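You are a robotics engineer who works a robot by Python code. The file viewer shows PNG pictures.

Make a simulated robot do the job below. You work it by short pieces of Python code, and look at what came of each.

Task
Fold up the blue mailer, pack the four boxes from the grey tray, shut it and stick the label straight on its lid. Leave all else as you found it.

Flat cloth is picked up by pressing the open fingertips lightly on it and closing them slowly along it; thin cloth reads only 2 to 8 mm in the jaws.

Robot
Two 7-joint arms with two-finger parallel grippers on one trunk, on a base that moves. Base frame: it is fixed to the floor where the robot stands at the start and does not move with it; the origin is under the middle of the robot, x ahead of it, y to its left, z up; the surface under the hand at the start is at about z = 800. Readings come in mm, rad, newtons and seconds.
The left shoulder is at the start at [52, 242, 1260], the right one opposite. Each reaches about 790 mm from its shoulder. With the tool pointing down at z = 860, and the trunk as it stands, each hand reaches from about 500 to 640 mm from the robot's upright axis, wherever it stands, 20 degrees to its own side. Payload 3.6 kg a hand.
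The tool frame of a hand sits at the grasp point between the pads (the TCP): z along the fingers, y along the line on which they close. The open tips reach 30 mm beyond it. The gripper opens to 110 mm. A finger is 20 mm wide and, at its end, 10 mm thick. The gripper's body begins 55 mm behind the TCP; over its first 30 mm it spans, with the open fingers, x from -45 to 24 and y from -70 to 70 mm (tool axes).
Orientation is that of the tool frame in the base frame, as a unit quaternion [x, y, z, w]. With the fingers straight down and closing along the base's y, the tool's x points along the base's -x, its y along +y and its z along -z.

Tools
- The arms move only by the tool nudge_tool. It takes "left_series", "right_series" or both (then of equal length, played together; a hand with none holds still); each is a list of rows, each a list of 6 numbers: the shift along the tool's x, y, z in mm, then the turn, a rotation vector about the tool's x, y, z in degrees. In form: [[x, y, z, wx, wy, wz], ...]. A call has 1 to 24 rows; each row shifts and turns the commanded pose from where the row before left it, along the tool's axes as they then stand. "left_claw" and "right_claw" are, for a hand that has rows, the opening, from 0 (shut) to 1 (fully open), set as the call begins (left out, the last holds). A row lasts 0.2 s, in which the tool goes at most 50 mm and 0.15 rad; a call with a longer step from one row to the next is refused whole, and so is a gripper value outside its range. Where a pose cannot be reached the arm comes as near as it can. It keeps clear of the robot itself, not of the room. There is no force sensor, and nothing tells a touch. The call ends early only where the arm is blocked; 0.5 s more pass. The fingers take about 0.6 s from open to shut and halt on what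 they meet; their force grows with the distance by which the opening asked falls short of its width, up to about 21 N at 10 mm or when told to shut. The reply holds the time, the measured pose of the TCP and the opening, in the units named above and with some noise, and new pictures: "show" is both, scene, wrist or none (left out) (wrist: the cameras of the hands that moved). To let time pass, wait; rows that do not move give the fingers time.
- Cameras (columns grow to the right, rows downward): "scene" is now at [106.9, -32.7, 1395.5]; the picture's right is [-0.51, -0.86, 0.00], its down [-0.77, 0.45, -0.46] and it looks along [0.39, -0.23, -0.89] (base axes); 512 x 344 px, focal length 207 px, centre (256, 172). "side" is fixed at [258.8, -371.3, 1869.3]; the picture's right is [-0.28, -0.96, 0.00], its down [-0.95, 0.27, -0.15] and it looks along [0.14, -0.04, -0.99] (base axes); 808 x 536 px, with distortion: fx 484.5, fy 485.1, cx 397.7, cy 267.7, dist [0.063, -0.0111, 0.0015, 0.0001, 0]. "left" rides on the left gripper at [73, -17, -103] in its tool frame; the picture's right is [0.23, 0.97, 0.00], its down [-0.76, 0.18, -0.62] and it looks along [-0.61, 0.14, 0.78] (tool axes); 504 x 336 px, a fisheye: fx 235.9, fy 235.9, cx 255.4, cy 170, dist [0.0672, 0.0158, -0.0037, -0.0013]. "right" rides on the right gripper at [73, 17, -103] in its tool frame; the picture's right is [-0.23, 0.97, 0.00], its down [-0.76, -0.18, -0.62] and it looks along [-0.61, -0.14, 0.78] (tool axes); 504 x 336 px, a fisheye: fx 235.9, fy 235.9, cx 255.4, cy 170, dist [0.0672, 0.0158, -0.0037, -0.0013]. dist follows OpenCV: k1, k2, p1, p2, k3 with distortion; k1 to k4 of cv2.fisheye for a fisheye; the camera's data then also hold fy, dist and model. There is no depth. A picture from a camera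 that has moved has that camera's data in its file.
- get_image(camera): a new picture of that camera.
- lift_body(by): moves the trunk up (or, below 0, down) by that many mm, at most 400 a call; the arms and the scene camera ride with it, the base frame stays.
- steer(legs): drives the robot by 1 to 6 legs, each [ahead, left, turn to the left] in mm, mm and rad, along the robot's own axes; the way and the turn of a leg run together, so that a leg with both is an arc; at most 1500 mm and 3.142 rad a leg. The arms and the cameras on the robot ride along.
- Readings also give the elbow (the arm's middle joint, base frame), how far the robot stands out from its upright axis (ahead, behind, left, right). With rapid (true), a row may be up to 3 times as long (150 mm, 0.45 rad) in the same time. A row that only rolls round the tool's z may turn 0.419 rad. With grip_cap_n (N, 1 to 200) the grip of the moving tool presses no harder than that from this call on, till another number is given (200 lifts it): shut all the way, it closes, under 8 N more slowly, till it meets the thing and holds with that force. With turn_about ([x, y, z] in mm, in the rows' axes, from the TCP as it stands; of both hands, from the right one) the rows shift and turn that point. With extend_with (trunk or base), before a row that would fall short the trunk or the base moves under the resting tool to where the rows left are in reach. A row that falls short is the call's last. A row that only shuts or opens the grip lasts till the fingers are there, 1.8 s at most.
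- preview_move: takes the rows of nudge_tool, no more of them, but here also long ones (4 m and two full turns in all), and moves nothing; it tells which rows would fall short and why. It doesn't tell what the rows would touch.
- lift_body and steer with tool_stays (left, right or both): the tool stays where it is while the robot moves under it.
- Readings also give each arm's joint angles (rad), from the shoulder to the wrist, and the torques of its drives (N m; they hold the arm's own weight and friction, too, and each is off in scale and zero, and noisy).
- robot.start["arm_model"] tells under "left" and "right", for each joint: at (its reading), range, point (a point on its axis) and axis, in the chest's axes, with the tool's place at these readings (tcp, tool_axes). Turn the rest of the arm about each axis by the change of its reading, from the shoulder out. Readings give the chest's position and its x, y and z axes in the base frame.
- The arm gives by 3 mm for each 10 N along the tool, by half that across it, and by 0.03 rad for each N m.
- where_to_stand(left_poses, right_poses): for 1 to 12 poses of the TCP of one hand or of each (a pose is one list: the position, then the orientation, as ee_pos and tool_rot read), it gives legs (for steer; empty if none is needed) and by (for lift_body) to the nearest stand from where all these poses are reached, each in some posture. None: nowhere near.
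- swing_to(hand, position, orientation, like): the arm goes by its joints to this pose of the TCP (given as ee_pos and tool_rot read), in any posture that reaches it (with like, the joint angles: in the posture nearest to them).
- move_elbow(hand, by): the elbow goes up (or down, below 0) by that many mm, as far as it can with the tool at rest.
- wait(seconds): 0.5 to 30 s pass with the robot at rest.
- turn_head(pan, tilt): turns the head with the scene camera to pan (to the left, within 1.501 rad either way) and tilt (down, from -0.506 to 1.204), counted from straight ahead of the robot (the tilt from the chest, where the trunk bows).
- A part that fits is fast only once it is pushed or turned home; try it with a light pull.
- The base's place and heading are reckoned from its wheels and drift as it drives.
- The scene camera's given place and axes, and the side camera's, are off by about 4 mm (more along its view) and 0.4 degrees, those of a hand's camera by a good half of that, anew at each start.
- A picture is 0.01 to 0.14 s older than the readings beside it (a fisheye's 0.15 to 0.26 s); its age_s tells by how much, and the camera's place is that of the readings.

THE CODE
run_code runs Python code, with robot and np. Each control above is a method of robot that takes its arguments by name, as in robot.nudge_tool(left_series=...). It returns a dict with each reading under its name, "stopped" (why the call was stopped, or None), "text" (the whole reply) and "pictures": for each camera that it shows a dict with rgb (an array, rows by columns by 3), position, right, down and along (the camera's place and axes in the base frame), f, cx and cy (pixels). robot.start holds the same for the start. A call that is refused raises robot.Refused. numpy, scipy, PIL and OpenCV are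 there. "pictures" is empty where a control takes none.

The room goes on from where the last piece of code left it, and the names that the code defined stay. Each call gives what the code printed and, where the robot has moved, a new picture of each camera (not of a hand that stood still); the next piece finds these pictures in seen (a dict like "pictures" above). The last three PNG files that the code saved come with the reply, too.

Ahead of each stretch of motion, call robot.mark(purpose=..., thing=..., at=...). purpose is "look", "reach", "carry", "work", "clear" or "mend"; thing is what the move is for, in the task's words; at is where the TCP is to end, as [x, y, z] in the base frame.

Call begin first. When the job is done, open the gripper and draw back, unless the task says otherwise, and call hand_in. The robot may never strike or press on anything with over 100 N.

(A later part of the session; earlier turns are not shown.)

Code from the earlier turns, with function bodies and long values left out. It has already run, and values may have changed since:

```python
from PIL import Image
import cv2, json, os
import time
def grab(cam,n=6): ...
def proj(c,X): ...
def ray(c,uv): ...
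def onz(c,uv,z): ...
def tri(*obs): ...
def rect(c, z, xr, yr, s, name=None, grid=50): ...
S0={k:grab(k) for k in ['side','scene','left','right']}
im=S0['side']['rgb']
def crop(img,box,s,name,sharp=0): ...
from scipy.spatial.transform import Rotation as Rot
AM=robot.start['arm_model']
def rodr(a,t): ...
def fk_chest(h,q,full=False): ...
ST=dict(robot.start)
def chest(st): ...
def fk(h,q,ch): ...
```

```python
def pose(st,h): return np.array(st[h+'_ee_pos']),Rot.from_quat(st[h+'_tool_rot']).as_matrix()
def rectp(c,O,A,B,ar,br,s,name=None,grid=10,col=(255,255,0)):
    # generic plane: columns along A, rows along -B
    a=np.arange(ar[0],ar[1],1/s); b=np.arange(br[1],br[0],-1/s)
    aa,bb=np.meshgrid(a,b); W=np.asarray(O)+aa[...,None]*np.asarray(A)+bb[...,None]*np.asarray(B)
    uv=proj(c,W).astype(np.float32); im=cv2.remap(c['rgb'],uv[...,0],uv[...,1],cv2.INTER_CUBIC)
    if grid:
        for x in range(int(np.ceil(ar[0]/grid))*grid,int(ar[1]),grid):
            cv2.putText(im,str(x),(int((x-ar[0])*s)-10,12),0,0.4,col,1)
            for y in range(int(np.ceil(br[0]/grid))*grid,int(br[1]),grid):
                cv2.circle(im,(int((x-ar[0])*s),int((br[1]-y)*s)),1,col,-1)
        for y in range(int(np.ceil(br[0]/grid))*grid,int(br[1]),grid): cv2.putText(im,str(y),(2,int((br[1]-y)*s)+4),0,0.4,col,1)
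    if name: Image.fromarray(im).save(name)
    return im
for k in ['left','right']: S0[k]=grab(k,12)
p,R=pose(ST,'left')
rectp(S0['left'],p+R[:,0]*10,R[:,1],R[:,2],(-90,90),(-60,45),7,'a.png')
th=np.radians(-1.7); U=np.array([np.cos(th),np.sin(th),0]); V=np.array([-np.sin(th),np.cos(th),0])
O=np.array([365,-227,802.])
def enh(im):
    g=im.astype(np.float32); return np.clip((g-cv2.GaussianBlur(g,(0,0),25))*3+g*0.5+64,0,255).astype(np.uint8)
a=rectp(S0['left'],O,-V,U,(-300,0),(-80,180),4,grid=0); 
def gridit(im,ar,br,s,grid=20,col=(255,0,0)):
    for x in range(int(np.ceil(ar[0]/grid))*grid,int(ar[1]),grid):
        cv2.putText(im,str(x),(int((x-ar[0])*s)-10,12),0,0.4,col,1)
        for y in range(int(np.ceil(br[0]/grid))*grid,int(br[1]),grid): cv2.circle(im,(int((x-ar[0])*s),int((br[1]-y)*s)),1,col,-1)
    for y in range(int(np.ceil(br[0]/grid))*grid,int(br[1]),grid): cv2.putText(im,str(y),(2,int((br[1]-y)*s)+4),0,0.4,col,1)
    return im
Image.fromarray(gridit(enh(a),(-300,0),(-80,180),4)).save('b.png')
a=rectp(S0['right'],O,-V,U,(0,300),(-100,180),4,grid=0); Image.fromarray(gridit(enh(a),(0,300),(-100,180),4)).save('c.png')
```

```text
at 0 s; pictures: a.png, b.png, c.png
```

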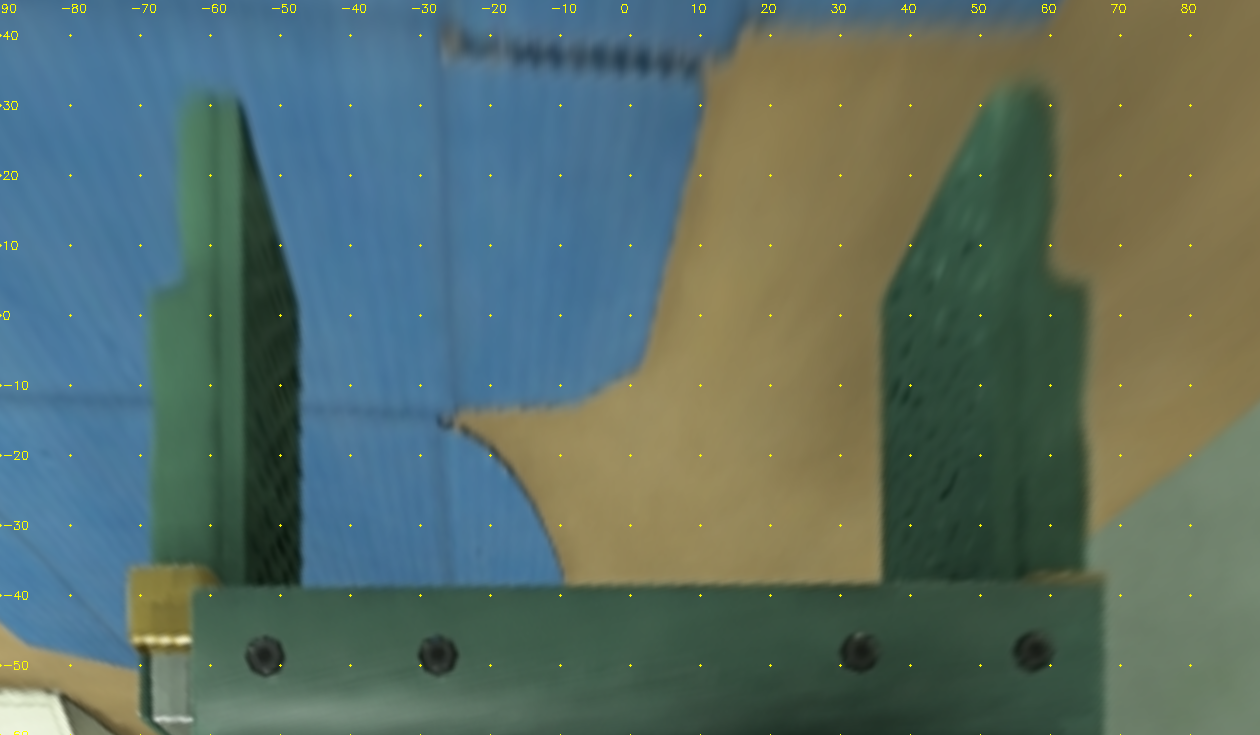

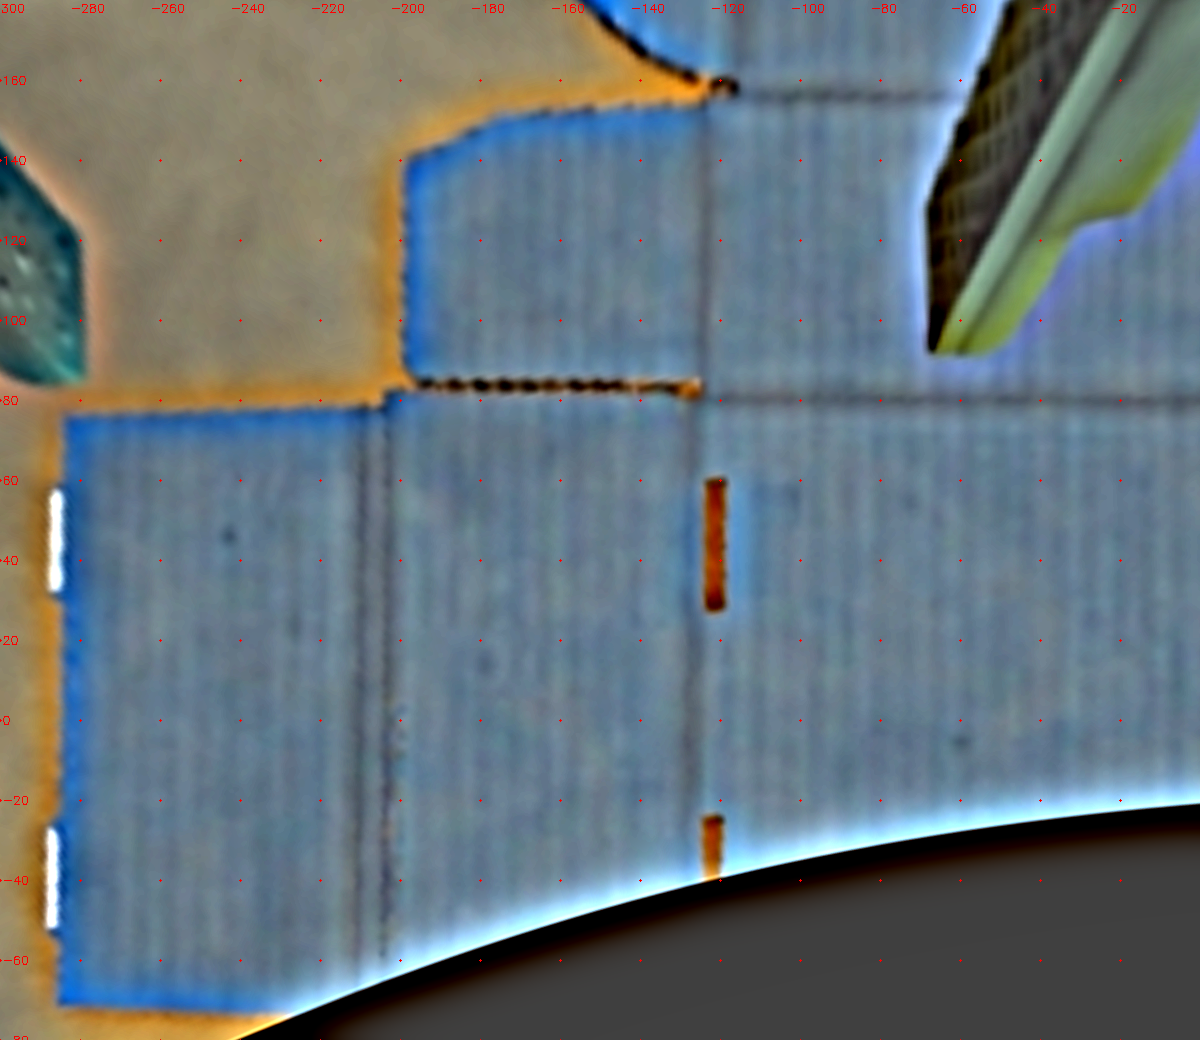

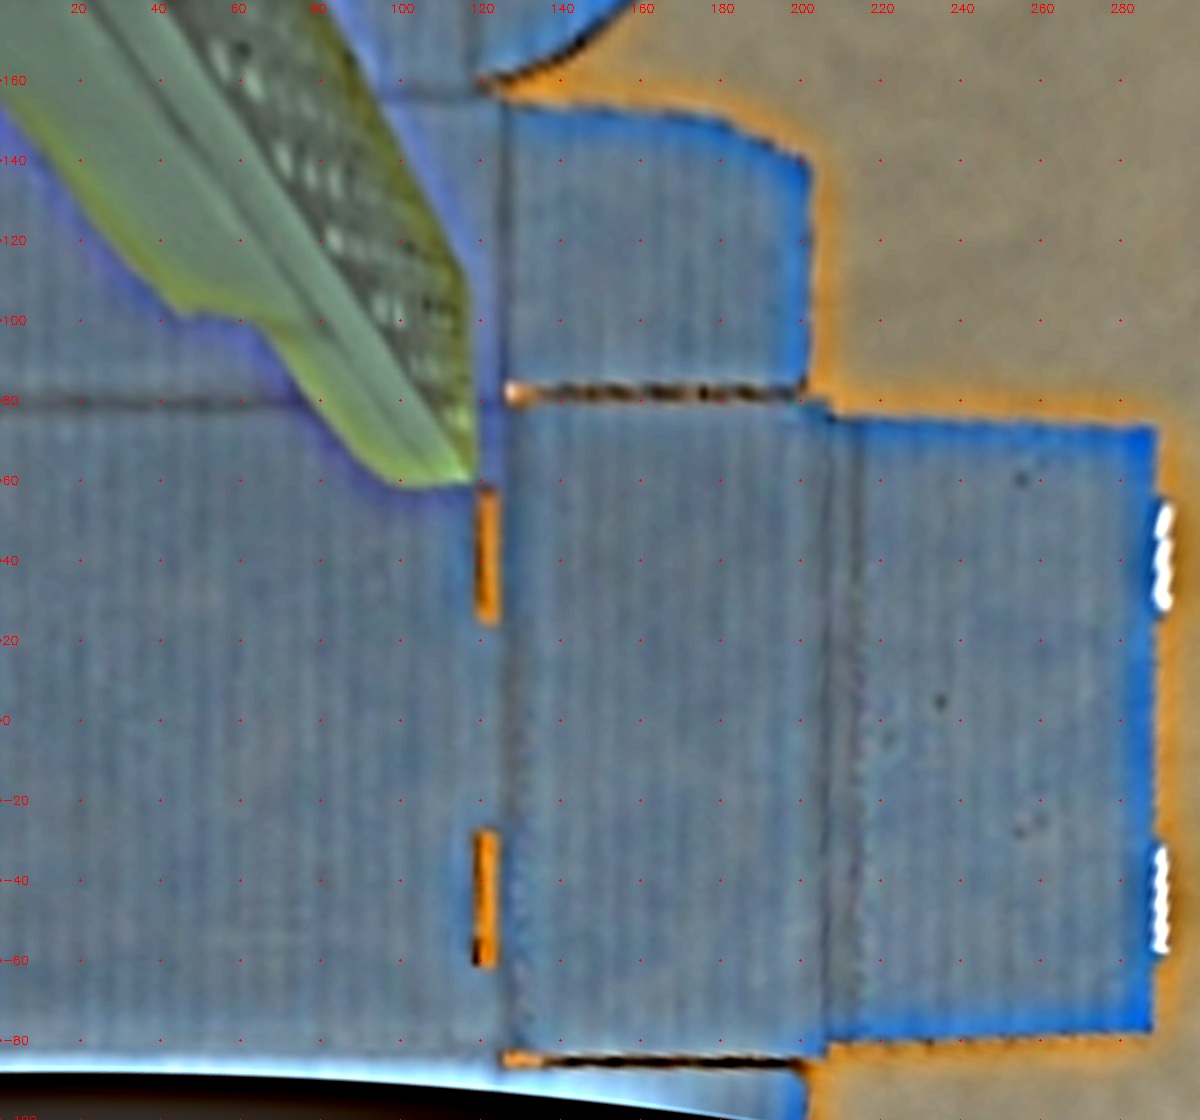

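```python
def unit(v): v=np.asarray(v,float); return v/np.linalg.norm(v)
def ori(z,x):
    z=unit(z); x=np.asarray(x,float); x=unit(x-z*(x@z)); return np.stack([x,np.cross(z,x),z],1)
def Rv(axis,deg): return Rot.from_rotvec(unit(axis)*np.radians(deg)).as_matrix()
DOWN=ori([0,0,-1],[-1,0,0])
CMD={h:pose(ST,h) for h in ['left','right']}
CMD['left']=(CMD['left'][0],DOWN.copy()); CMD['right']=(CMD['right'][0],DOWN.copy())
def rows_of(start,poses):
    p,R=start; out=[]
    for q,Q in poses:
        out.append(list(R.T@(q-p))+list(np.degrees(Rot.from_matrix(R.T@Q).as_rotvec()))); p,R=q,Q
    return [[float(a) for a in r] for r in out]
def prev(h,poses,start=None):
    r=robot.preview_move(**{h+'_series':rows_of(start or CMD[h],poses)})
    return r['text'] if isinstance(r,dict) and 'text' in r else r
sh=np.array([0,226,0.])
R30=Rv([0,1,0],-30)@DOWN
print(R30)
for back in [0,60,120]:
    print(back,prev('right',[(np.array([230+back,-100,900.]),R30),(np.array([195+back,-100,810.]),R30),(np.array([310+back,-100,870.]),R30)]))
print(robot.where_to_stand(right_poses=[[625,-405,832,0,1,0,0]]))
print(robot.where_to_stand(right_poses=[[760,-235,832,0,1,0,0]]))
```

```text
[[-0.8660254  0.         0.5      ]
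 [ 0.         1.         0.       ]
 [-0.5        0.        -0.8660254]]
0 right hand would fall short: row 1, 2, 3 (row 1: joint 4 at its end (1 is at the shoulder); short by 258.0 mm and 0.349 rad; another posture of the arm reaches the last pose; with extend_with the robot looks for a place from which the rows are in reach)
60 right hand would fall short: row 1, 2, 3 (row 1: joint 4 at its end (1 is at the shoulder); short by 207.0 mm and 0.279 rad; another posture of the arm reaches the last pose; with extend_with the robot looks for a place from which the rows are in reach)
120 right hand would fall short: row 3 (row 3: the arm would meet the other arm; short by 39.0 mm and 0.0 rad; the last pose is in reach with the trunk moved by 50.0 mm; with extend_with the robot looks for a place from which the rows are in reach)
{'stopped': None, 'text': 'legs: [[75.0, 0.0, 0.0], [0.0, 0.0, 0.262]]\nby: -100.0', 'legs': [[75.0, 0.0, 0.0], [0.0, 0.0, 0.262]], 'by': -100.0, 'pictures': {}}
{'stopped': None, 'text': 'legs: [[75.0, -75.0, 0.0], [0.0, 0.0, 1.047]]\nby: -100.0', 'legs': [[75.0, -75.0, 0.0], [0.0, 0.0, 1.047]], 'by': -100.0, 'pictures': {}}
at 0 s; pictures: scene, side
```

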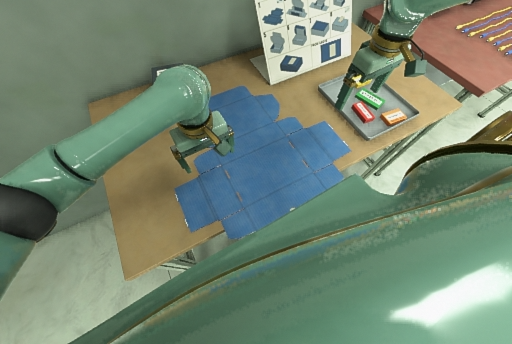

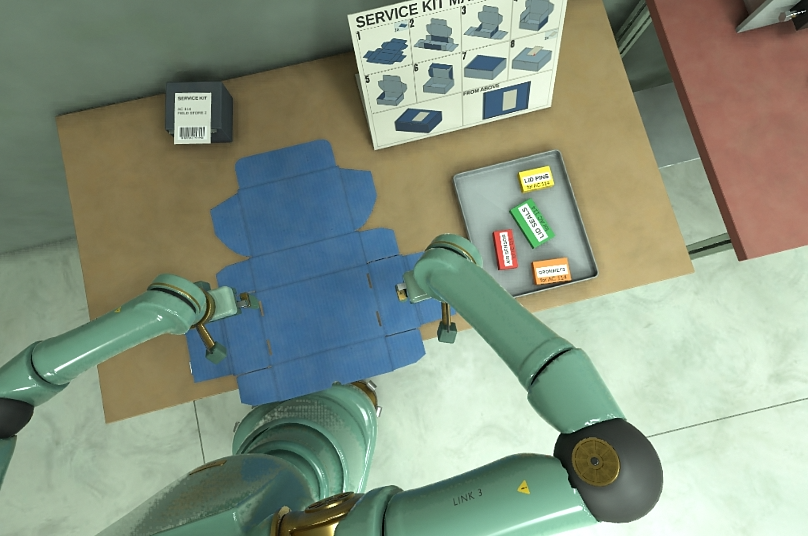

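```python
def ik(h,p,R,q0,ch,iters=60,null=0.0,qref=None):
    lim=np.array(AM[h]['range']); q=np.array(q0,float)
    for it in range(iters):
        P,T,pts,axs=fk(h,q,ch)
        e=np.r_[(p-P)/200,Rot.from_matrix(R@T.T).as_rotvec()]
        if np.linalg.norm(e)<1e-3 and (null==0 or it>8): break
        J=np.vstack([np.cross(axs,P-pts).T/200,axs.T])
        W=np.ones(7)
        for k in range(3):
            JW=J*W; Ji=(W[:,None])*JW.T@np.linalg.inv(JW@JW.T+1e-4*np.eye(6))
            dq=Ji@e
            if null:
                g=-(q-(lim.mean(1) if qref is None else qref))/(lim[:,1]-lim[:,0])**2*8
                dq+=null*(np.eye(7)-Ji@J)@(g*W)
            hit=((q+dq<lim[:,0])|(q+dq>lim[:,1]))&(W>0.5)&(np.minimum(q-lim[:,0],lim[:,1]-q)<1e-3)
            if not hit.any(): break
            W[hit]=0.001
        m=np.abs(dq).max()
        if m>0.3: dq*=0.3/m
        q=np.clip(q+dq,lim[:,0],lim[:,1])
    P,T=fk(h,q,ch)[:2]
    return q,np.linalg.norm(p-P),np.linalg.norm(Rot.from_matrix(R@T.T).as_rotvec())
ch0=chest(ST)
for q4 in [0.035,0.3,0.6,1.0,1.5,2,2.51]:
    q=np.array(ST['left_joint angles']); q[3]=q4; pts=fk('left',q,ch0)[2]; print(q4,np.linalg.norm(pts[5]-pts[1]).round())
def chs(dx,dy,dz): return (ch0[0]+np.array([dx,dy,dz]),ch0[1])
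def show(h,p,R,ch,q0=None):
    q,e,a=ik(h,np.array(p,float),R,q0 if q0 is not None else ST[h+'_joint angles'],ch,150,0.3)
    print(h,np.round(p),'err',round(e,1),round(a,3),q.round(2),'elbow',fk(h,q,ch)[2][3].round()); return q
for st in [(-60,-226,0),(-60,-226,-100),(-120,-226,-100)]:
    ch=chs(*st); print(st)
    show('right',[195,-326,810],R30,ch)
    show('right',[365,-470,832],DOWN,ch)
    show('right',[480,-400,832],DOWN,ch)
    show('right',[620,-400,832],DOWN,ch)
    show('right',[510,-760,832],DOWN,ch)
    show('left',[365,-150,832],DOWN,ch)
    show('left',[365,10,832],DOWN,ch)
```

```text
0.035 601.0
0.3 602.0
0.6 590.0
1.0 555.0
1.5 479.0
2 374.0
2.51 243.0
(-60, -226, 0)
right [ 195 -326  810] err 140.8 0.397 [-1.15  2.57  0.41  2.46  0.62 -0.8   2.49] elbow [ 254. -628. 1322.]
right [ 365 -470  832] err 57.2 0.11 [-1.15  2.57  0.36  1.9   1.61 -0.48  1.33] elbow [ 254. -629. 1321.]
right [ 480 -400  832] err 119.7 0.271 [-1.15  2.57  0.52  1.72  1.95 -0.5   0.99] elbow [ 255. -625. 1324.]
right [ 620 -400  832] err 186.2 0.407 [-1.15  2.57  0.57  1.52  2.12 -0.47  0.74] elbow [ 255. -624. 1325.]
right [ 510 -760  832] err 107.4 0.205 [-1.15  2.38  0.14  1.17  2.86 -0.63 -0.22] elbow [ 217. -681. 1307.]
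left [ 365 -150  832] err 0.0 0.0 [ 0.87  0.34 -1.26  1.53  1.43 -1.86  1.68] elbow [ 212.   94. 1052.]
left [365  10 832] err 0.0 0.0 [ 0.79  0.74 -1.15  1.69  1.47 -1.72  1.38] elbow [ 161.  207. 1079.]
(-60, -226, -100)
right [ 195 -326  810] err 81.3 0.329 [-1.15  2.57  0.56  2.51  0.8  -0.98  2.51] elbow [ 255. -624. 1225.]
right [ 365 -470  832] err 0.0 0.0 [-1.12  2.53  0.58  1.89  1.89 -0.88  1.33] elbow [ 248. -633. 1231.]
right [ 480 -400  832] err 59.2 0.19 [-1.15  2.57  0.72  1.69  2.01 -0.83  1.14] elbow [ 256. -621. 1228.]
right [ 620 -400  832] err 127.7 0.392 [-1.15  2.57  0.72  1.43  2.22 -0.69  0.74] elbow [ 256. -621. 1228.]
right [ 510 -760  832] err 60.2 0.331 [-1.15  2.57 -0.05  1.02  2.86 -0.79 -0.21] elbow [ 248. -639. 1217.]
left [ 365 -150  832] err 0.0 0.0 [ 1.19  0.43 -1.43  1.74  1.77 -1.93  1.91] elbow [ 258.  119. 1030.]
left [365  10 832] err 0.0 0.0 [ 1.03  0.85 -1.22  1.89  1.76 -1.9   1.58] elbow [ 181.  233. 1036.]
(-120, -226, -100)
right [ 195 -326  810] err 72.6 0.247 [-1.15  2.57  0.59  2.48  0.79 -1.06  2.53] elbow [ 196. -624. 1225.]
right [ 365 -470  832] err 11.3 0.038 [-1.15  2.57  0.61  1.69  2.06 -0.88  1.11] elbow [ 196. -623. 1226.]
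right [ 480 -400  832] err 86.2 0.266 [-1.15  2.57  0.73  1.58  2.06 -0.78  1.02] elbow [ 196. -621. 1228.]
right [ 620 -400  832] err 163.7 0.472 [-1.15  2.57  0.73  1.37  2.21 -0.64  0.69] elbow [ 196. -621. 1228.]
right [ 510 -760  832] err 70.9 0.243 [-1.15  2.55  0.13  1.01  2.86 -0.76 -0.02] elbow [ 187. -640. 1217.]
left [ 365 -150  832] err 0.0 0.0 [ 1.17  0.33 -1.31  1.47  1.75 -1.96  1.71] elbow [ 204.   91. 1025.]
left [365  10 832] err 0.0 0.0 [ 1.08  0.72 -1.17  1.63  1.77 -1.93  1.44] elbow [ 148.  202. 1031.]
at 0 s; pictures: none, as the robot has not moved
```

```python
rng=np.random.default_rng(0)
def margin(h,q):
    lim=np.array(AM[h]['range']); return float(np.minimum(q-lim[:,0],lim[:,1]-q).min())
def allik(h,p,R,ch,n=25):
    lim=np.array(AM[h]['range']); out=[]
    for i in range(n):
        q0=rng.uniform(lim[:,0]*0.8,lim[:,1]*0.8); q0[0]=rng.uniform(0,1.5); q0[1]=rng.uniform(0,1.3)
        q,e,a=ik(h,np.array(p,float),R,q0,ch,80,0.3)
        if e<1 and a<0.01 and not any(np.abs(q-o).max()<0.5 for o in out): out.append(q)
    return out
ch=chs(-80,-226,-60)
t=time.time()
for h,p in [('right',[365,-350,850]),('left',[365,-100,850])]:
    for q in allik(h,p,DOWN,ch): print(h,q.round(2),round(margin(h,q),2),fk(h,q,ch)[2][3].round())
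print(time.time()-t)
```

```text
right [ 1.6   0.47 -2.01  1.7  -2.07  1.32 -2.25] 0.56 [ 260. -587. 1170.]
right [ 1.24  0.54 -1.53  1.7   1.73 -1.74  1.71] 0.82 [ 231. -602. 1087.]
right [ 0.42 -0.4   0.01  1.7   0.74 -2.72  1.11] 0.0 [  94. -346.  939.]
right [ 0.43 -0.29 -0.1   1.7   1.57  2.86  1.91] 0.0 [  99. -375.  929.]
left [ 1.23  0.54 -1.51  1.7   1.72 -1.75  1.71] 0.81 [ 229.  152. 1084.]
left [ 1.42  0.53 -1.77  1.7  -2.28  1.53 -2.36] 0.59 [ 246.  149. 1127.]
left [ 0.43 -0.29 -0.09  1.7   1.57  2.86  1.9 ] 0.0 [ 99. -77. 929.]
left [ 0.42 -0.4   0.01  1.7   0.74 -2.72  1.1 ] 0.0 [  94. -106.  939.]
2.6750659942626953
at 0 s; pictures: none, as the robot has not moved
```

```python
QN=np.array([1.24,0.54,-1.53,1.7,1.73,-1.74,1.71])
def short(t): return t[:230]
for back,dz in [(40,0),(80,0),(40,60),(80,60),(80,100),(120,100)]:
    for tilt in [30,45]:
        Rt=Rv([0,1,0],-tilt)@DOWN
        tip=np.array([215+back,90,780+dz]); 
        print(back,dz,tilt,short(prev('left',[(np.array([330,90,900.+dz]),DOWN),(tip-30*Rt[:,2],Rt)])))
for st in [(-40,-226,0),(-80,-226,0),(-40,-226,-60),(-80,-226,-60),(-80,-226,-100)]:
    ch=chs(*st); print(st)
    show('right',[480,-400,832],DOWN,ch,QN)
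    show('right',[600,-400,832],DOWN,ch,QN)
    show('right',[510,-760,832],DOWN,ch,QN)
    show('right',[200,-316,806],R30,ch,QN)
```

```text
40 0 30 left hand would fall short: row 2 (row 2: the arm would meet the robot's body; short by 10.0 mm and 0.052 rad; the last pose is in reach with the trunk moved by 50.0 mm; with extend_with the robot looks for a place from which the 
40 0 45 left hand would fall short: row 2 (row 2: the arm would meet the robot's body; short by 56.0 mm and 0.314 rad; another posture of the arm reaches the last pose; with extend_with the robot looks for a place from which the rows are 
80 0 30 every row is in reach
80 0 45 every row is in reach
40 60 30 left hand would fall short: row 2 (row 2: the arm would meet the robot's body; short by 51.0 mm and 0.209 rad; the last pose is in reach with the trunk moved by 100.0 mm; with extend_with the robot looks for a place from which the
40 60 45 left hand would fall short: row 2 (row 2: the arm would meet the robot's body; short by 75.0 mm and 0.419 rad; the last pose is in reach with the trunk moved by 100.0 mm; with extend_with the robot looks for a place from which the
80 60 30 left hand would fall short: row 2 (row 2: the arm would meet the robot's body; short by 17.0 mm and 0.087 rad; the last pose is in reach with the trunk moved by 50.0 mm; with extend_with the robot looks for a place from which the 
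80 60 45 left hand would fall short: row 2 (row 2: the arm would meet the robot's body; short by 47.0 mm and 0.332 rad; the last pose is in reach with the trunk moved by 50.0 mm; with extend_with the robot looks for a place from which the 
80 100 30 left hand would fall short: row 2 (row 2: the arm would meet the robot's body; short by 25.0 mm and 0.122 rad; the last pose is in reach with the trunk moved by 50.0 mm; with extend_with the robot looks for a place from which the 
80 100 45 left hand would fall short: row 2 (row 2: the arm would meet the robot's body; short by 50.0 mm and 0.349 rad; the last pose is in reach with the trunk moved by 100.0 mm; with extend_with the robot looks for a place from which the
120 100 30 every row is in reach
120 100 45 left hand would fall short: row 2 (row 2: the arm would meet the robot's body; short by 27.0 mm and 0.227 rad; the last pose is in reach with the trunk moved by 50.0 mm; with extend_with the robot looks for a place from which the 
(-40, -226, 0)
right [ 480 -400  832] err 0.1 0.0 [ 0.95  0.39 -1.11  1.19  1.45 -1.74  1.22] elbow [ 246. -562. 1075.]
right [ 600 -400  832] err 44.5 0.073 [ 1.26 -0.07 -0.23  0.03  0.52 -1.4   0.54] elbow [ 309. -438. 1167.]
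right [ 510 -760  832] err 28.6 0.039 [ 0.99  0.5   0.07  0.41  0.71 -1.64  0.  ] elbow [ 243. -619. 1114.]
right [ 200 -316  806] err 0.2 0.0 [-0.09  0.43 -1.05  2.14  0.11 -1.73  1.64] elbow [ -26. -574.  968.]
(-80, -226, 0)
right [ 480 -400  832] err 0.2 0.0 [ 0.98  0.24 -0.97  0.9   1.35 -1.73  1.04] elbow [ 222. -519. 1079.]
right [ 600 -400  832] err 84.5 0.161 [ 1.3  -0.05 -0.42  0.04  0.64 -1.4   0.56] elbow [ 272. -439. 1176.]
right [ 510 -760  832] err 61.8 0.087 [ 1.07  0.51 -0.02  0.33  0.69 -1.61  0.  ] elbow [ 215. -618. 1132.]
right [ 200 -316  806] err 0.2 0.0 [ 0.01  0.41 -1.02  2.09  0.22 -1.73  1.61] elbow [ -35. -569.  964.]
(-40, -226, -60)
right [ 480 -400  832] err 0.0 0.0 [ 1.07  0.47 -1.2   1.35  1.64 -1.85  1.37] elbow [ 259. -585. 1049.]
right [ 600 -400  832] err 22.1 0.034 [ 1.35 -0.09 -0.08  0.03  0.47 -1.53  0.57] elbow [ 316. -437. 1133.]
right [ 510 -760  832] err 3.1 0.003 [ 1.27  0.5   0.16  0.08  0.48 -1.56 -0.07] elbow [ 274. -622. 1125.]
right [ 200 -316  806] err 0.1 0.0 [-0.12  0.38 -1.    2.33  0.22 -1.98  1.62] elbow [ -35. -561.  905.]
(-80, -226, -60)
right [ 480 -400  832] err 0.1 0.0 [ 1.09  0.35 -1.09  1.09  1.57 -1.86  1.22] elbow [ 233. -549. 1048.]
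right [ 600 -400  832] err 66.0 0.122 [ 1.38 -0.06 -0.32  0.03  0.63 -1.51  0.58] elbow [ 278. -441. 1141.]
right [ 510 -760  832] err 43.2 0.058 [ 1.15  0.51  0.04  0.35  0.69 -1.74  0.05] elbow [ 223. -620. 1093.]
right [ 200 -316  806] err 0.2 0.0 [ 0.02  0.38 -0.98  2.27  0.37 -2.01  1.65] elbow [ -32. -561.  901.]
(-80, -226, -100)
right [ 480 -400  832] err 0.1 0.0 [ 1.17  0.39 -1.15  1.18  1.7  -1.93  1.31] elbow [ 241. -563. 1031.]
right [ 600 -400  832] err 56.1 0.101 [ 1.44 -0.06 -0.25  0.03  0.63 -1.6   0.61] elbow [ 281. -441. 1119.]
right [ 510 -760  832] err 33.2 0.044 [ 1.21  0.51  0.07  0.36  0.69 -1.83  0.09] elbow [ 229. -621. 1068.]
right [ 200 -316  806] err 0.2 0.0 [ 0.01  0.32 -0.94  2.38  0.47 -2.21  1.66] elbow [ -34. -543.  856.]
at 0 s; pictures: scene, side
```

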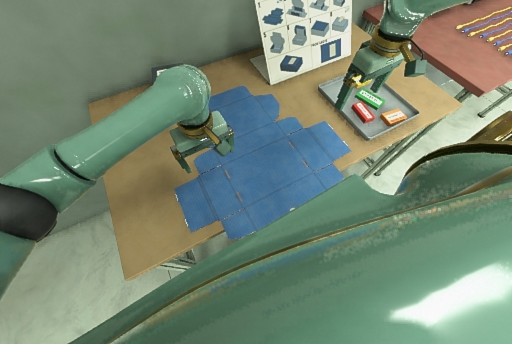

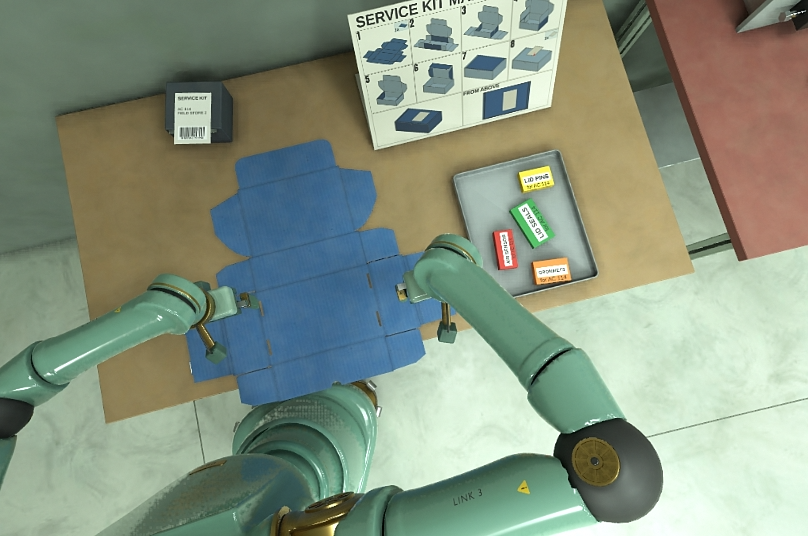

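```python
robot.mark(purpose="reach",thing="blue mailer",at=[326,-296,963])
r=robot.steer(legs=[[-85,-226,0]])
print(r['text'])
robot.mark(purpose="look",thing="blue mailer",at=list(map(float,r['left_ee_pos'])))
r=robot.turn_head(pan=-0.05,tilt=0.92)
ST=r; print(r['text'])
```

```text
clock: 2.8
left_ee_pos: [319.9, -291.4, 961.3]
left_tool_rot: [-0.002, 1.0, 0.0, 0.0]
left_gripper_width: 110.2
left_joint angles: [1.208, -0.009, -1.386, 1.477, 1.817, -2.098, 2.129]
left_joint torques: [13.82, -2.47, 5.98, 1.56, 0.13, -0.09, -0.06]
left_elbow: [248.9, -11.4, 1131.0]
right_ee_pos: [246.4, -686.4, 1041.1]
right_tool_rot: [-0.001, 1.0, 0.0, -0.001]
right_gripper_width: 110.0
right_joint angles: [-0.026, 2.025, -0.321, 2.066, 2.126, -1.157, 0.691]
right_joint torques: [7.69, 12.4, 4.56, -1.63, 0.04, 0.05, 0.02]
right_elbow: [8.7, -747.9, 1384.3]
trunk travel left (down, up): [-375.0, 388.0]
robot x, y, heading: [-87.0, -222.1, 0.005]
stands out: [464.0, 308.0, 297.0, 599.0]
chest position: [-54.3, -222.7, 1260.7]
chest axes: [[0.996, 0.0027, -0.0889], [-0.0027, 1.0, 0.0006], [0.0889, -0.0004, 0.996]]
head pan, tilt: [-0.531, 1.096]
clock: 4.1
left_ee_pos: [319.1, -290.7, 962.4]
left_tool_rot: [-0.002, 1.0, 0.0, 0.0]
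left_gripper_width: 110.2
left_joint angles: [1.208, -0.009, -1.386, 1.477, 1.817, -2.098, 2.129]
left_joint torques: [13.99, -2.37, 6.08, 1.66, 0.11, -0.07, -0.06]
left_elbow: [248.9, -11.4, 1131.0]
right_ee_pos: [246.5, -684.6, 1041.9]
right_tool_rot: [-0.001, 1.0, 0.0, -0.001]
right_gripper_width: 110.0
right_joint angles: [-0.026, 2.025, -0.321, 2.066, 2.126, -1.157, 0.691]
right_joint torques: [7.31, 11.85, 4.37, -1.35, 0.01, 0.07, 0.07]
right_elbow: [8.7, -747.9, 1384.3]
trunk travel left (down, up): [-375.0, 388.0]
robot x, y, heading: [-87.0, -221.9, 0.005]
stands out: [464.0, 308.0, 297.0, 599.0]
chest position: [-55.3, -222.6, 1262.8]
chest axes: [[0.996, 0.0028, -0.0891], [-0.0028, 1.0, 0.0003], [0.0891, 0.0, 0.996]]
head pan, tilt: [-0.052, 0.92]
at 4 s; pictures: scene, right, left, side
```

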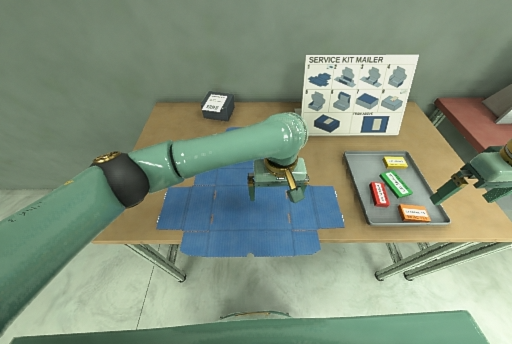

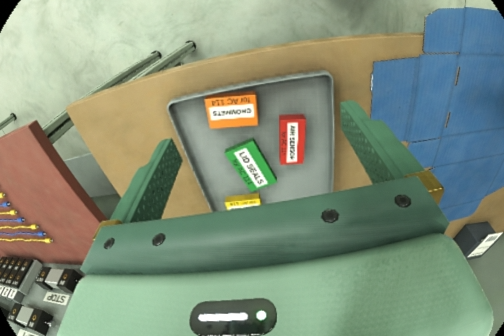

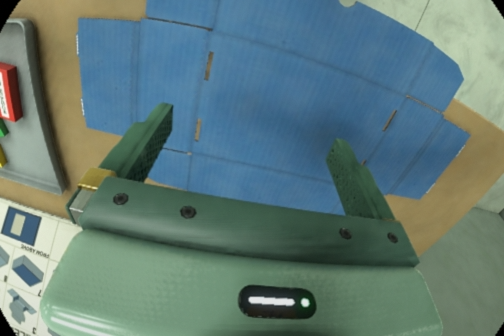

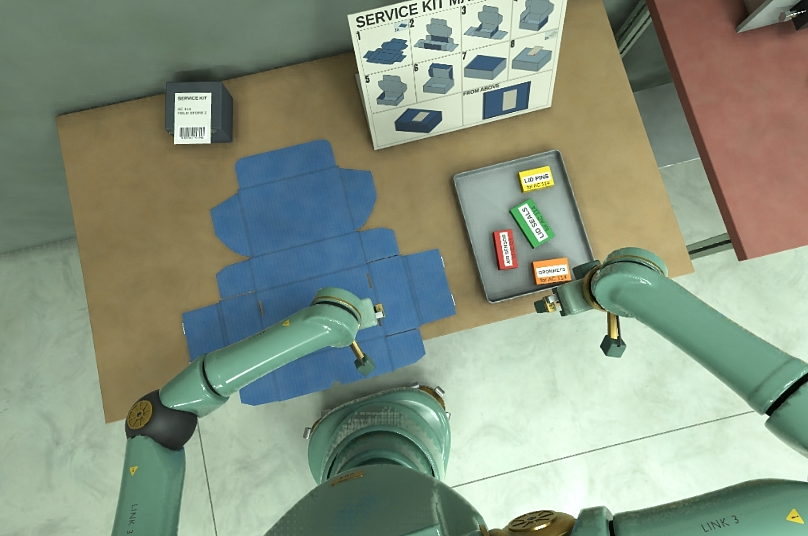

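```python
r=robot.get_image(camera='left'); print({k:v for k,v in r.items() if k not in('pictures','rgb')})
def grab(cam,n=6):
    ims=[];ps=[]
    for i in range(n):
        r=robot.get_image(camera=cam)
        p=r['pictures'][cam] if 'pictures' in r else r
        ims.append(p['rgb'].astype(np.float32)); ps.append(p)
    p=dict(p); p['rgb']=np.clip(np.mean(ims,0),0,255).astype(np.uint8)
    for k in ['position','right','down','along']: p[k]=np.mean([a[k] for a in ps],0)
    return p
S1={k:grab(k,10) for k in ['side','scene','left','right']}
a=rectp(S1['left'],O,-V,U,(-300,300),(-170,130),2.5,grid=0); Image.fromarray(gridit(enh(a),(-300,300),(-170,130),2.5)).save('a.png')
a=rectp(S1['side'],O,-V,U,(-300,300),(-170,410),2.2,grid=0); Image.fromarray(gridit(enh(a),(-300,300),(-170,410),2.2)).save('b.png')
crop(S1['scene']['rgb'],(295,50,425,140),10,'c.png',0.6)
```

```text
{'stopped': None, 'text': 'taken', 'taken': ''}
at 4 s; pictures: a.png, b.png, c.png
```

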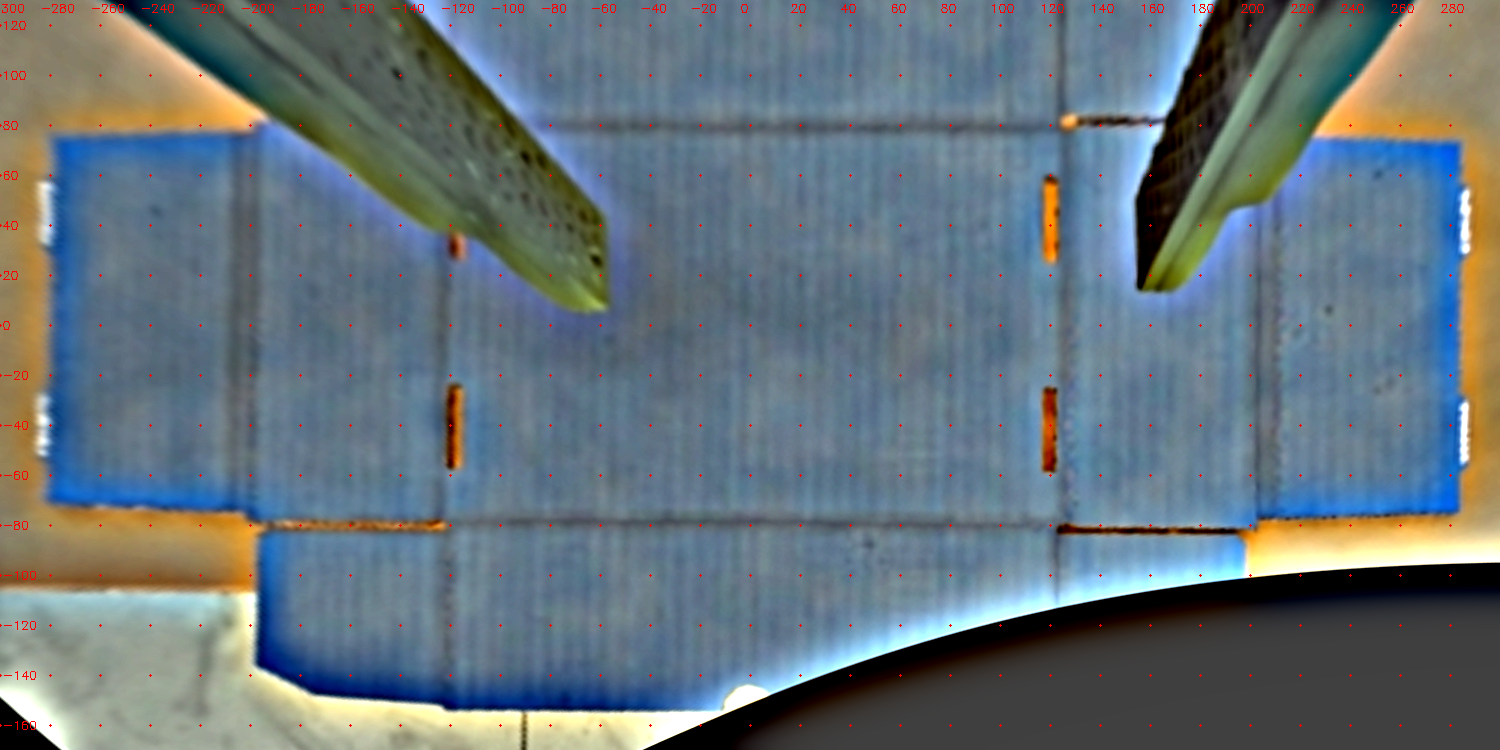

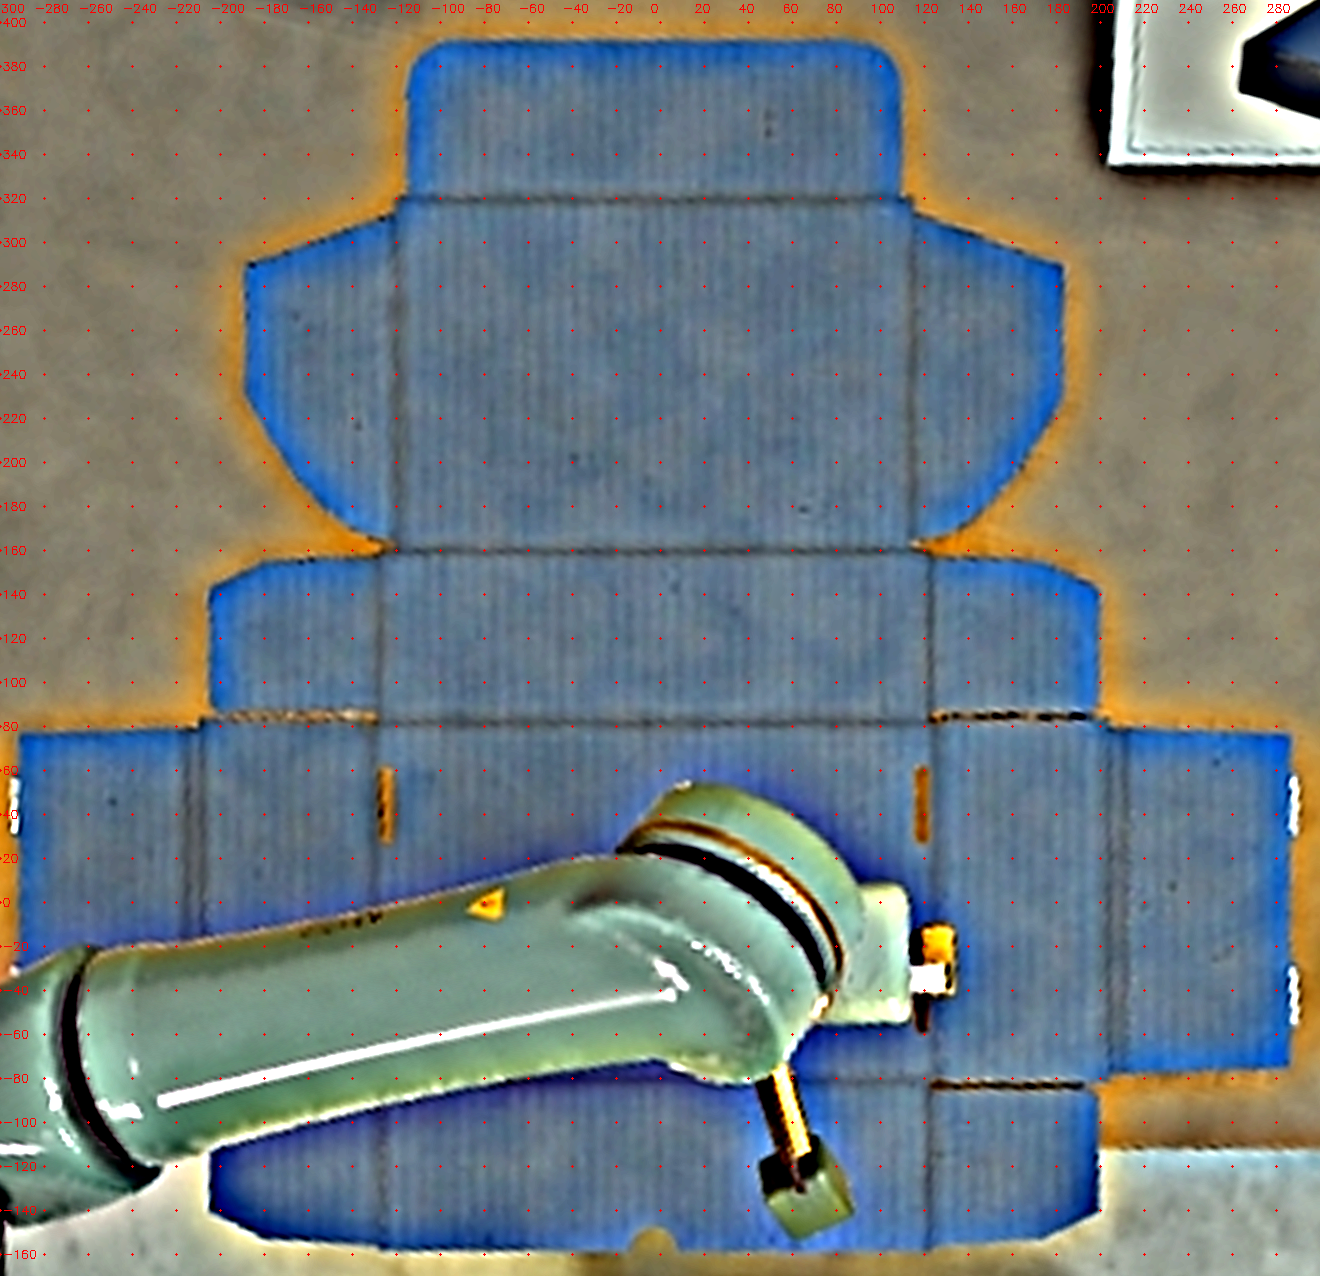

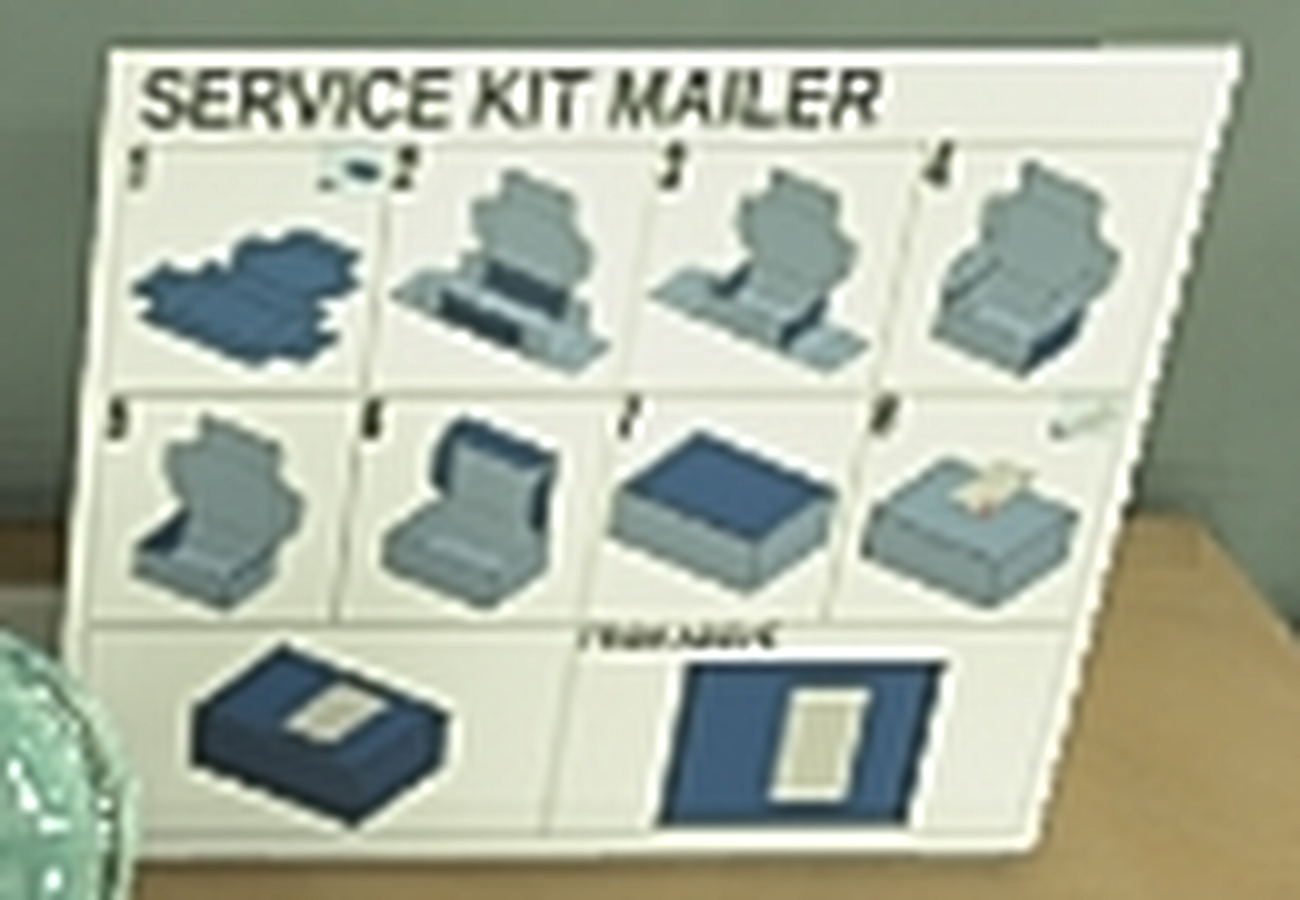

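```python
ps=[robot.get_image(camera='left')['pictures']['left'] for i in range(4)]
for p in ps: print(p['position'],p['along'])
for h in ['left','right']:
    p,R=pose(robot.start,h); c=robot.start['pictures'][h]
    print(h,R.T@(c['position']-p),R.T@c['right'],R.T@c['along'])
    p,R=pose(ST,h); c=S1[h]
    print(h,R.T@(c['position']-p),R.T@c['right'],R.T@c['along'])
Z=np.array([0,0,1.])
BX=dict(x=365.,y=-227.,th=-1.8,z=800.)
def bframe(b=None):
    b=b or BX; return np.array([b['x'],b['y'],b['z']]),Rv(Z,b['th'])
def W(u,v,z,b=None):
    o,R=bframe(b); return o+R@np.array([u,v,z],float)
def Bc(P,b=None):
    o,R=bframe(b); return (np.asarray(P)-o)@R
HU,HV,HH=81.3,128.,77.3
ANG=dict(F=0,B=0,lid=0,tuck=0,FL=0,FR=0,BL=0,BR=0,SL=0,SR=0,IL=0,IR=0,DL=0,DR=0)
def panels(a):
    def T(par,pt,ax,deg):
        R=Rv(ax,deg); pt=np.array(pt,float); return lambda X:par((np.asarray(X,float)-pt)@R.T+pt)
    I=lambda X:np.asarray(X,float)
    def P(t,pts): return t(np.array([[p[0],p[1],0] for p in pts],float))
    out={}
    out['bot']=P(I,[(-HU,-HV),(HU,-HV),(HU,HV),(-HU,HV)])
    tF=T(I,(-HU,0,0),(0,1,0),a['F']); tB=T(I,(HU,0,0),(0,-1,0),a['B'])
    out['F']=P(tF,[(-HU,-125),(-HU-HH,-125),(-HU-HH,125),(-HU,125)])
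    out['B']=P(tB,[(HU,-125),(HU+HH,-125),(HU+HH,125),(HU,125)])
    tL=T(tB,(HU+HH,0,0),(0,-1,0),a['lid']); tT=T(tL,(318,0,0),(0,-1,0),a['tuck'])
    out['lid']=P(tL,[(HU+HH,-118),(318,-118),(318,118),(HU+HH,118)])
    out['tuck']=P(tT,[(318,-113),(372,-112),(385,-106),(390,-94),(390,94),(385,106),(372,112),(318,113)])
    for s,n in [(1,'L'),(-1,'R')]:
        for e,t,m in [(-1,tF,'F'),(1,tB,'B')]:
            te=T(t,(0,s*125,0),(s,0,0),a[m+n])
            out[m+n]=P(te,[(e*84.5,s*125),(e*85.5,s*202),(e*141,s*202),(e*153,s*180),(e*156.5,s*125)])
        ts=T(I,(0,s*HV,0),(s,0,0),a['S'+n]); out['S'+n]=P(ts,[(-82,s*HV),(-82,s*206),(82,s*206),(82,s*HV)])
        t1=T(ts,(0,s*206,0),(s,0,0),a['I'+n]/2); t2=T(t1,(0,s*213,0),(s,0,0),a['I'+n]/2)
        out['I'+n]=P(t2,[(-78,s*213),(-75,s*288),(75,s*288),(78,s*213)])
        td=T(tL,(0,s*118,0),(s,0,0),a['D'+n])
        out['D'+n]=P(td,[(162,s*118),(168,s*138),(185,s*157),(205,s*172),(231,s*186),(289,s*186),(313,s*118)])
        for e in (-1,1): out['slot%s%d'%(n,e)]=P(I,[(e*27,s*119),(e*60,s*119),(e*60,s*124.5),(e*27,s*124.5)])
    return out
def overlay(c,a=None,b=None,box=None,s=3,name=None,draw=True,extra=None):
    a=a or ANG; o,R=bframe(b); H,Wd=c['rgb'].shape[:2]; box=box or (0,0,Wd,H)
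    x0,y0,x1,y1=box; im=cv2.resize(c['rgb'][y0:y1,x0:x1],None,fx=s,fy=s,interpolation=cv2.INTER_CUBIC)
    polys=[o+p@R.T for p in panels(a).values()] if draw else []
    for p in polys+(extra or []):
        p=np.vstack([p,p[:1]]); X=np.vstack([np.linspace(p[i],p[i+1],max(2,int(np.linalg.norm(p[i+1]-p[i])/4))) for i in range(len(p)-1)])
        uv=(proj(c,X)-[x0,y0]+0.5)*s-0.5
        for q in uv:
            if abs(q).max()<5000: cv2.circle(im,(int(round(q[0])),int(round(q[1]))),1,(255,60,0),-1)
    if name: Image.fromarray(im).save(name)
    return im
overlay(S1['side'],box=(150,120,490,420),s=4,name='a.png')
overlay(S1['scene'],box=(130,100,380,280),s=5,name='b.png')
overlay(S1['right'],box=(150,0,504,260),s=4,name='c.png')
```

```text
[ 247.6 -309.2 1064.7] [ 0.6052  0.1434 -0.783 ]
[ 247.6 -309.2 1064.7] [ 0.6052  0.1434 -0.783 ]
[ 247.6 -309.2 1064.7] [ 0.6052  0.1434 -0.783 ]
[ 247.6 -309.2 1064.7] [ 0.6052  0.1434 -0.783 ]
left [  73.96305204  -18.54796305 -101.3       ] [2.29047144e-01 9.73343853e-01 8.00000000e-04] [-0.60601739  0.14191232  0.7826    ]
left [  71.57342771  -18.21385314 -102.3       ] [ 2.25704979e-01  9.74210610e-01 -8.00000000e-04] [-0.60576876  0.14097806  0.783     ]
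right [  72.9040544    16.1        -101.95439595] [-0.22609815  0.9741     -0.0011522 ] [-0.60926198 -0.1405      0.78038304]
right [  72.36751086   18.34456751 -101.95543249] [-0.2259463   0.97415005 -0.00144995] [-0.60838477 -0.14001548  0.78118452]
at 4 s; pictures: a.png, b.png, c.png
```

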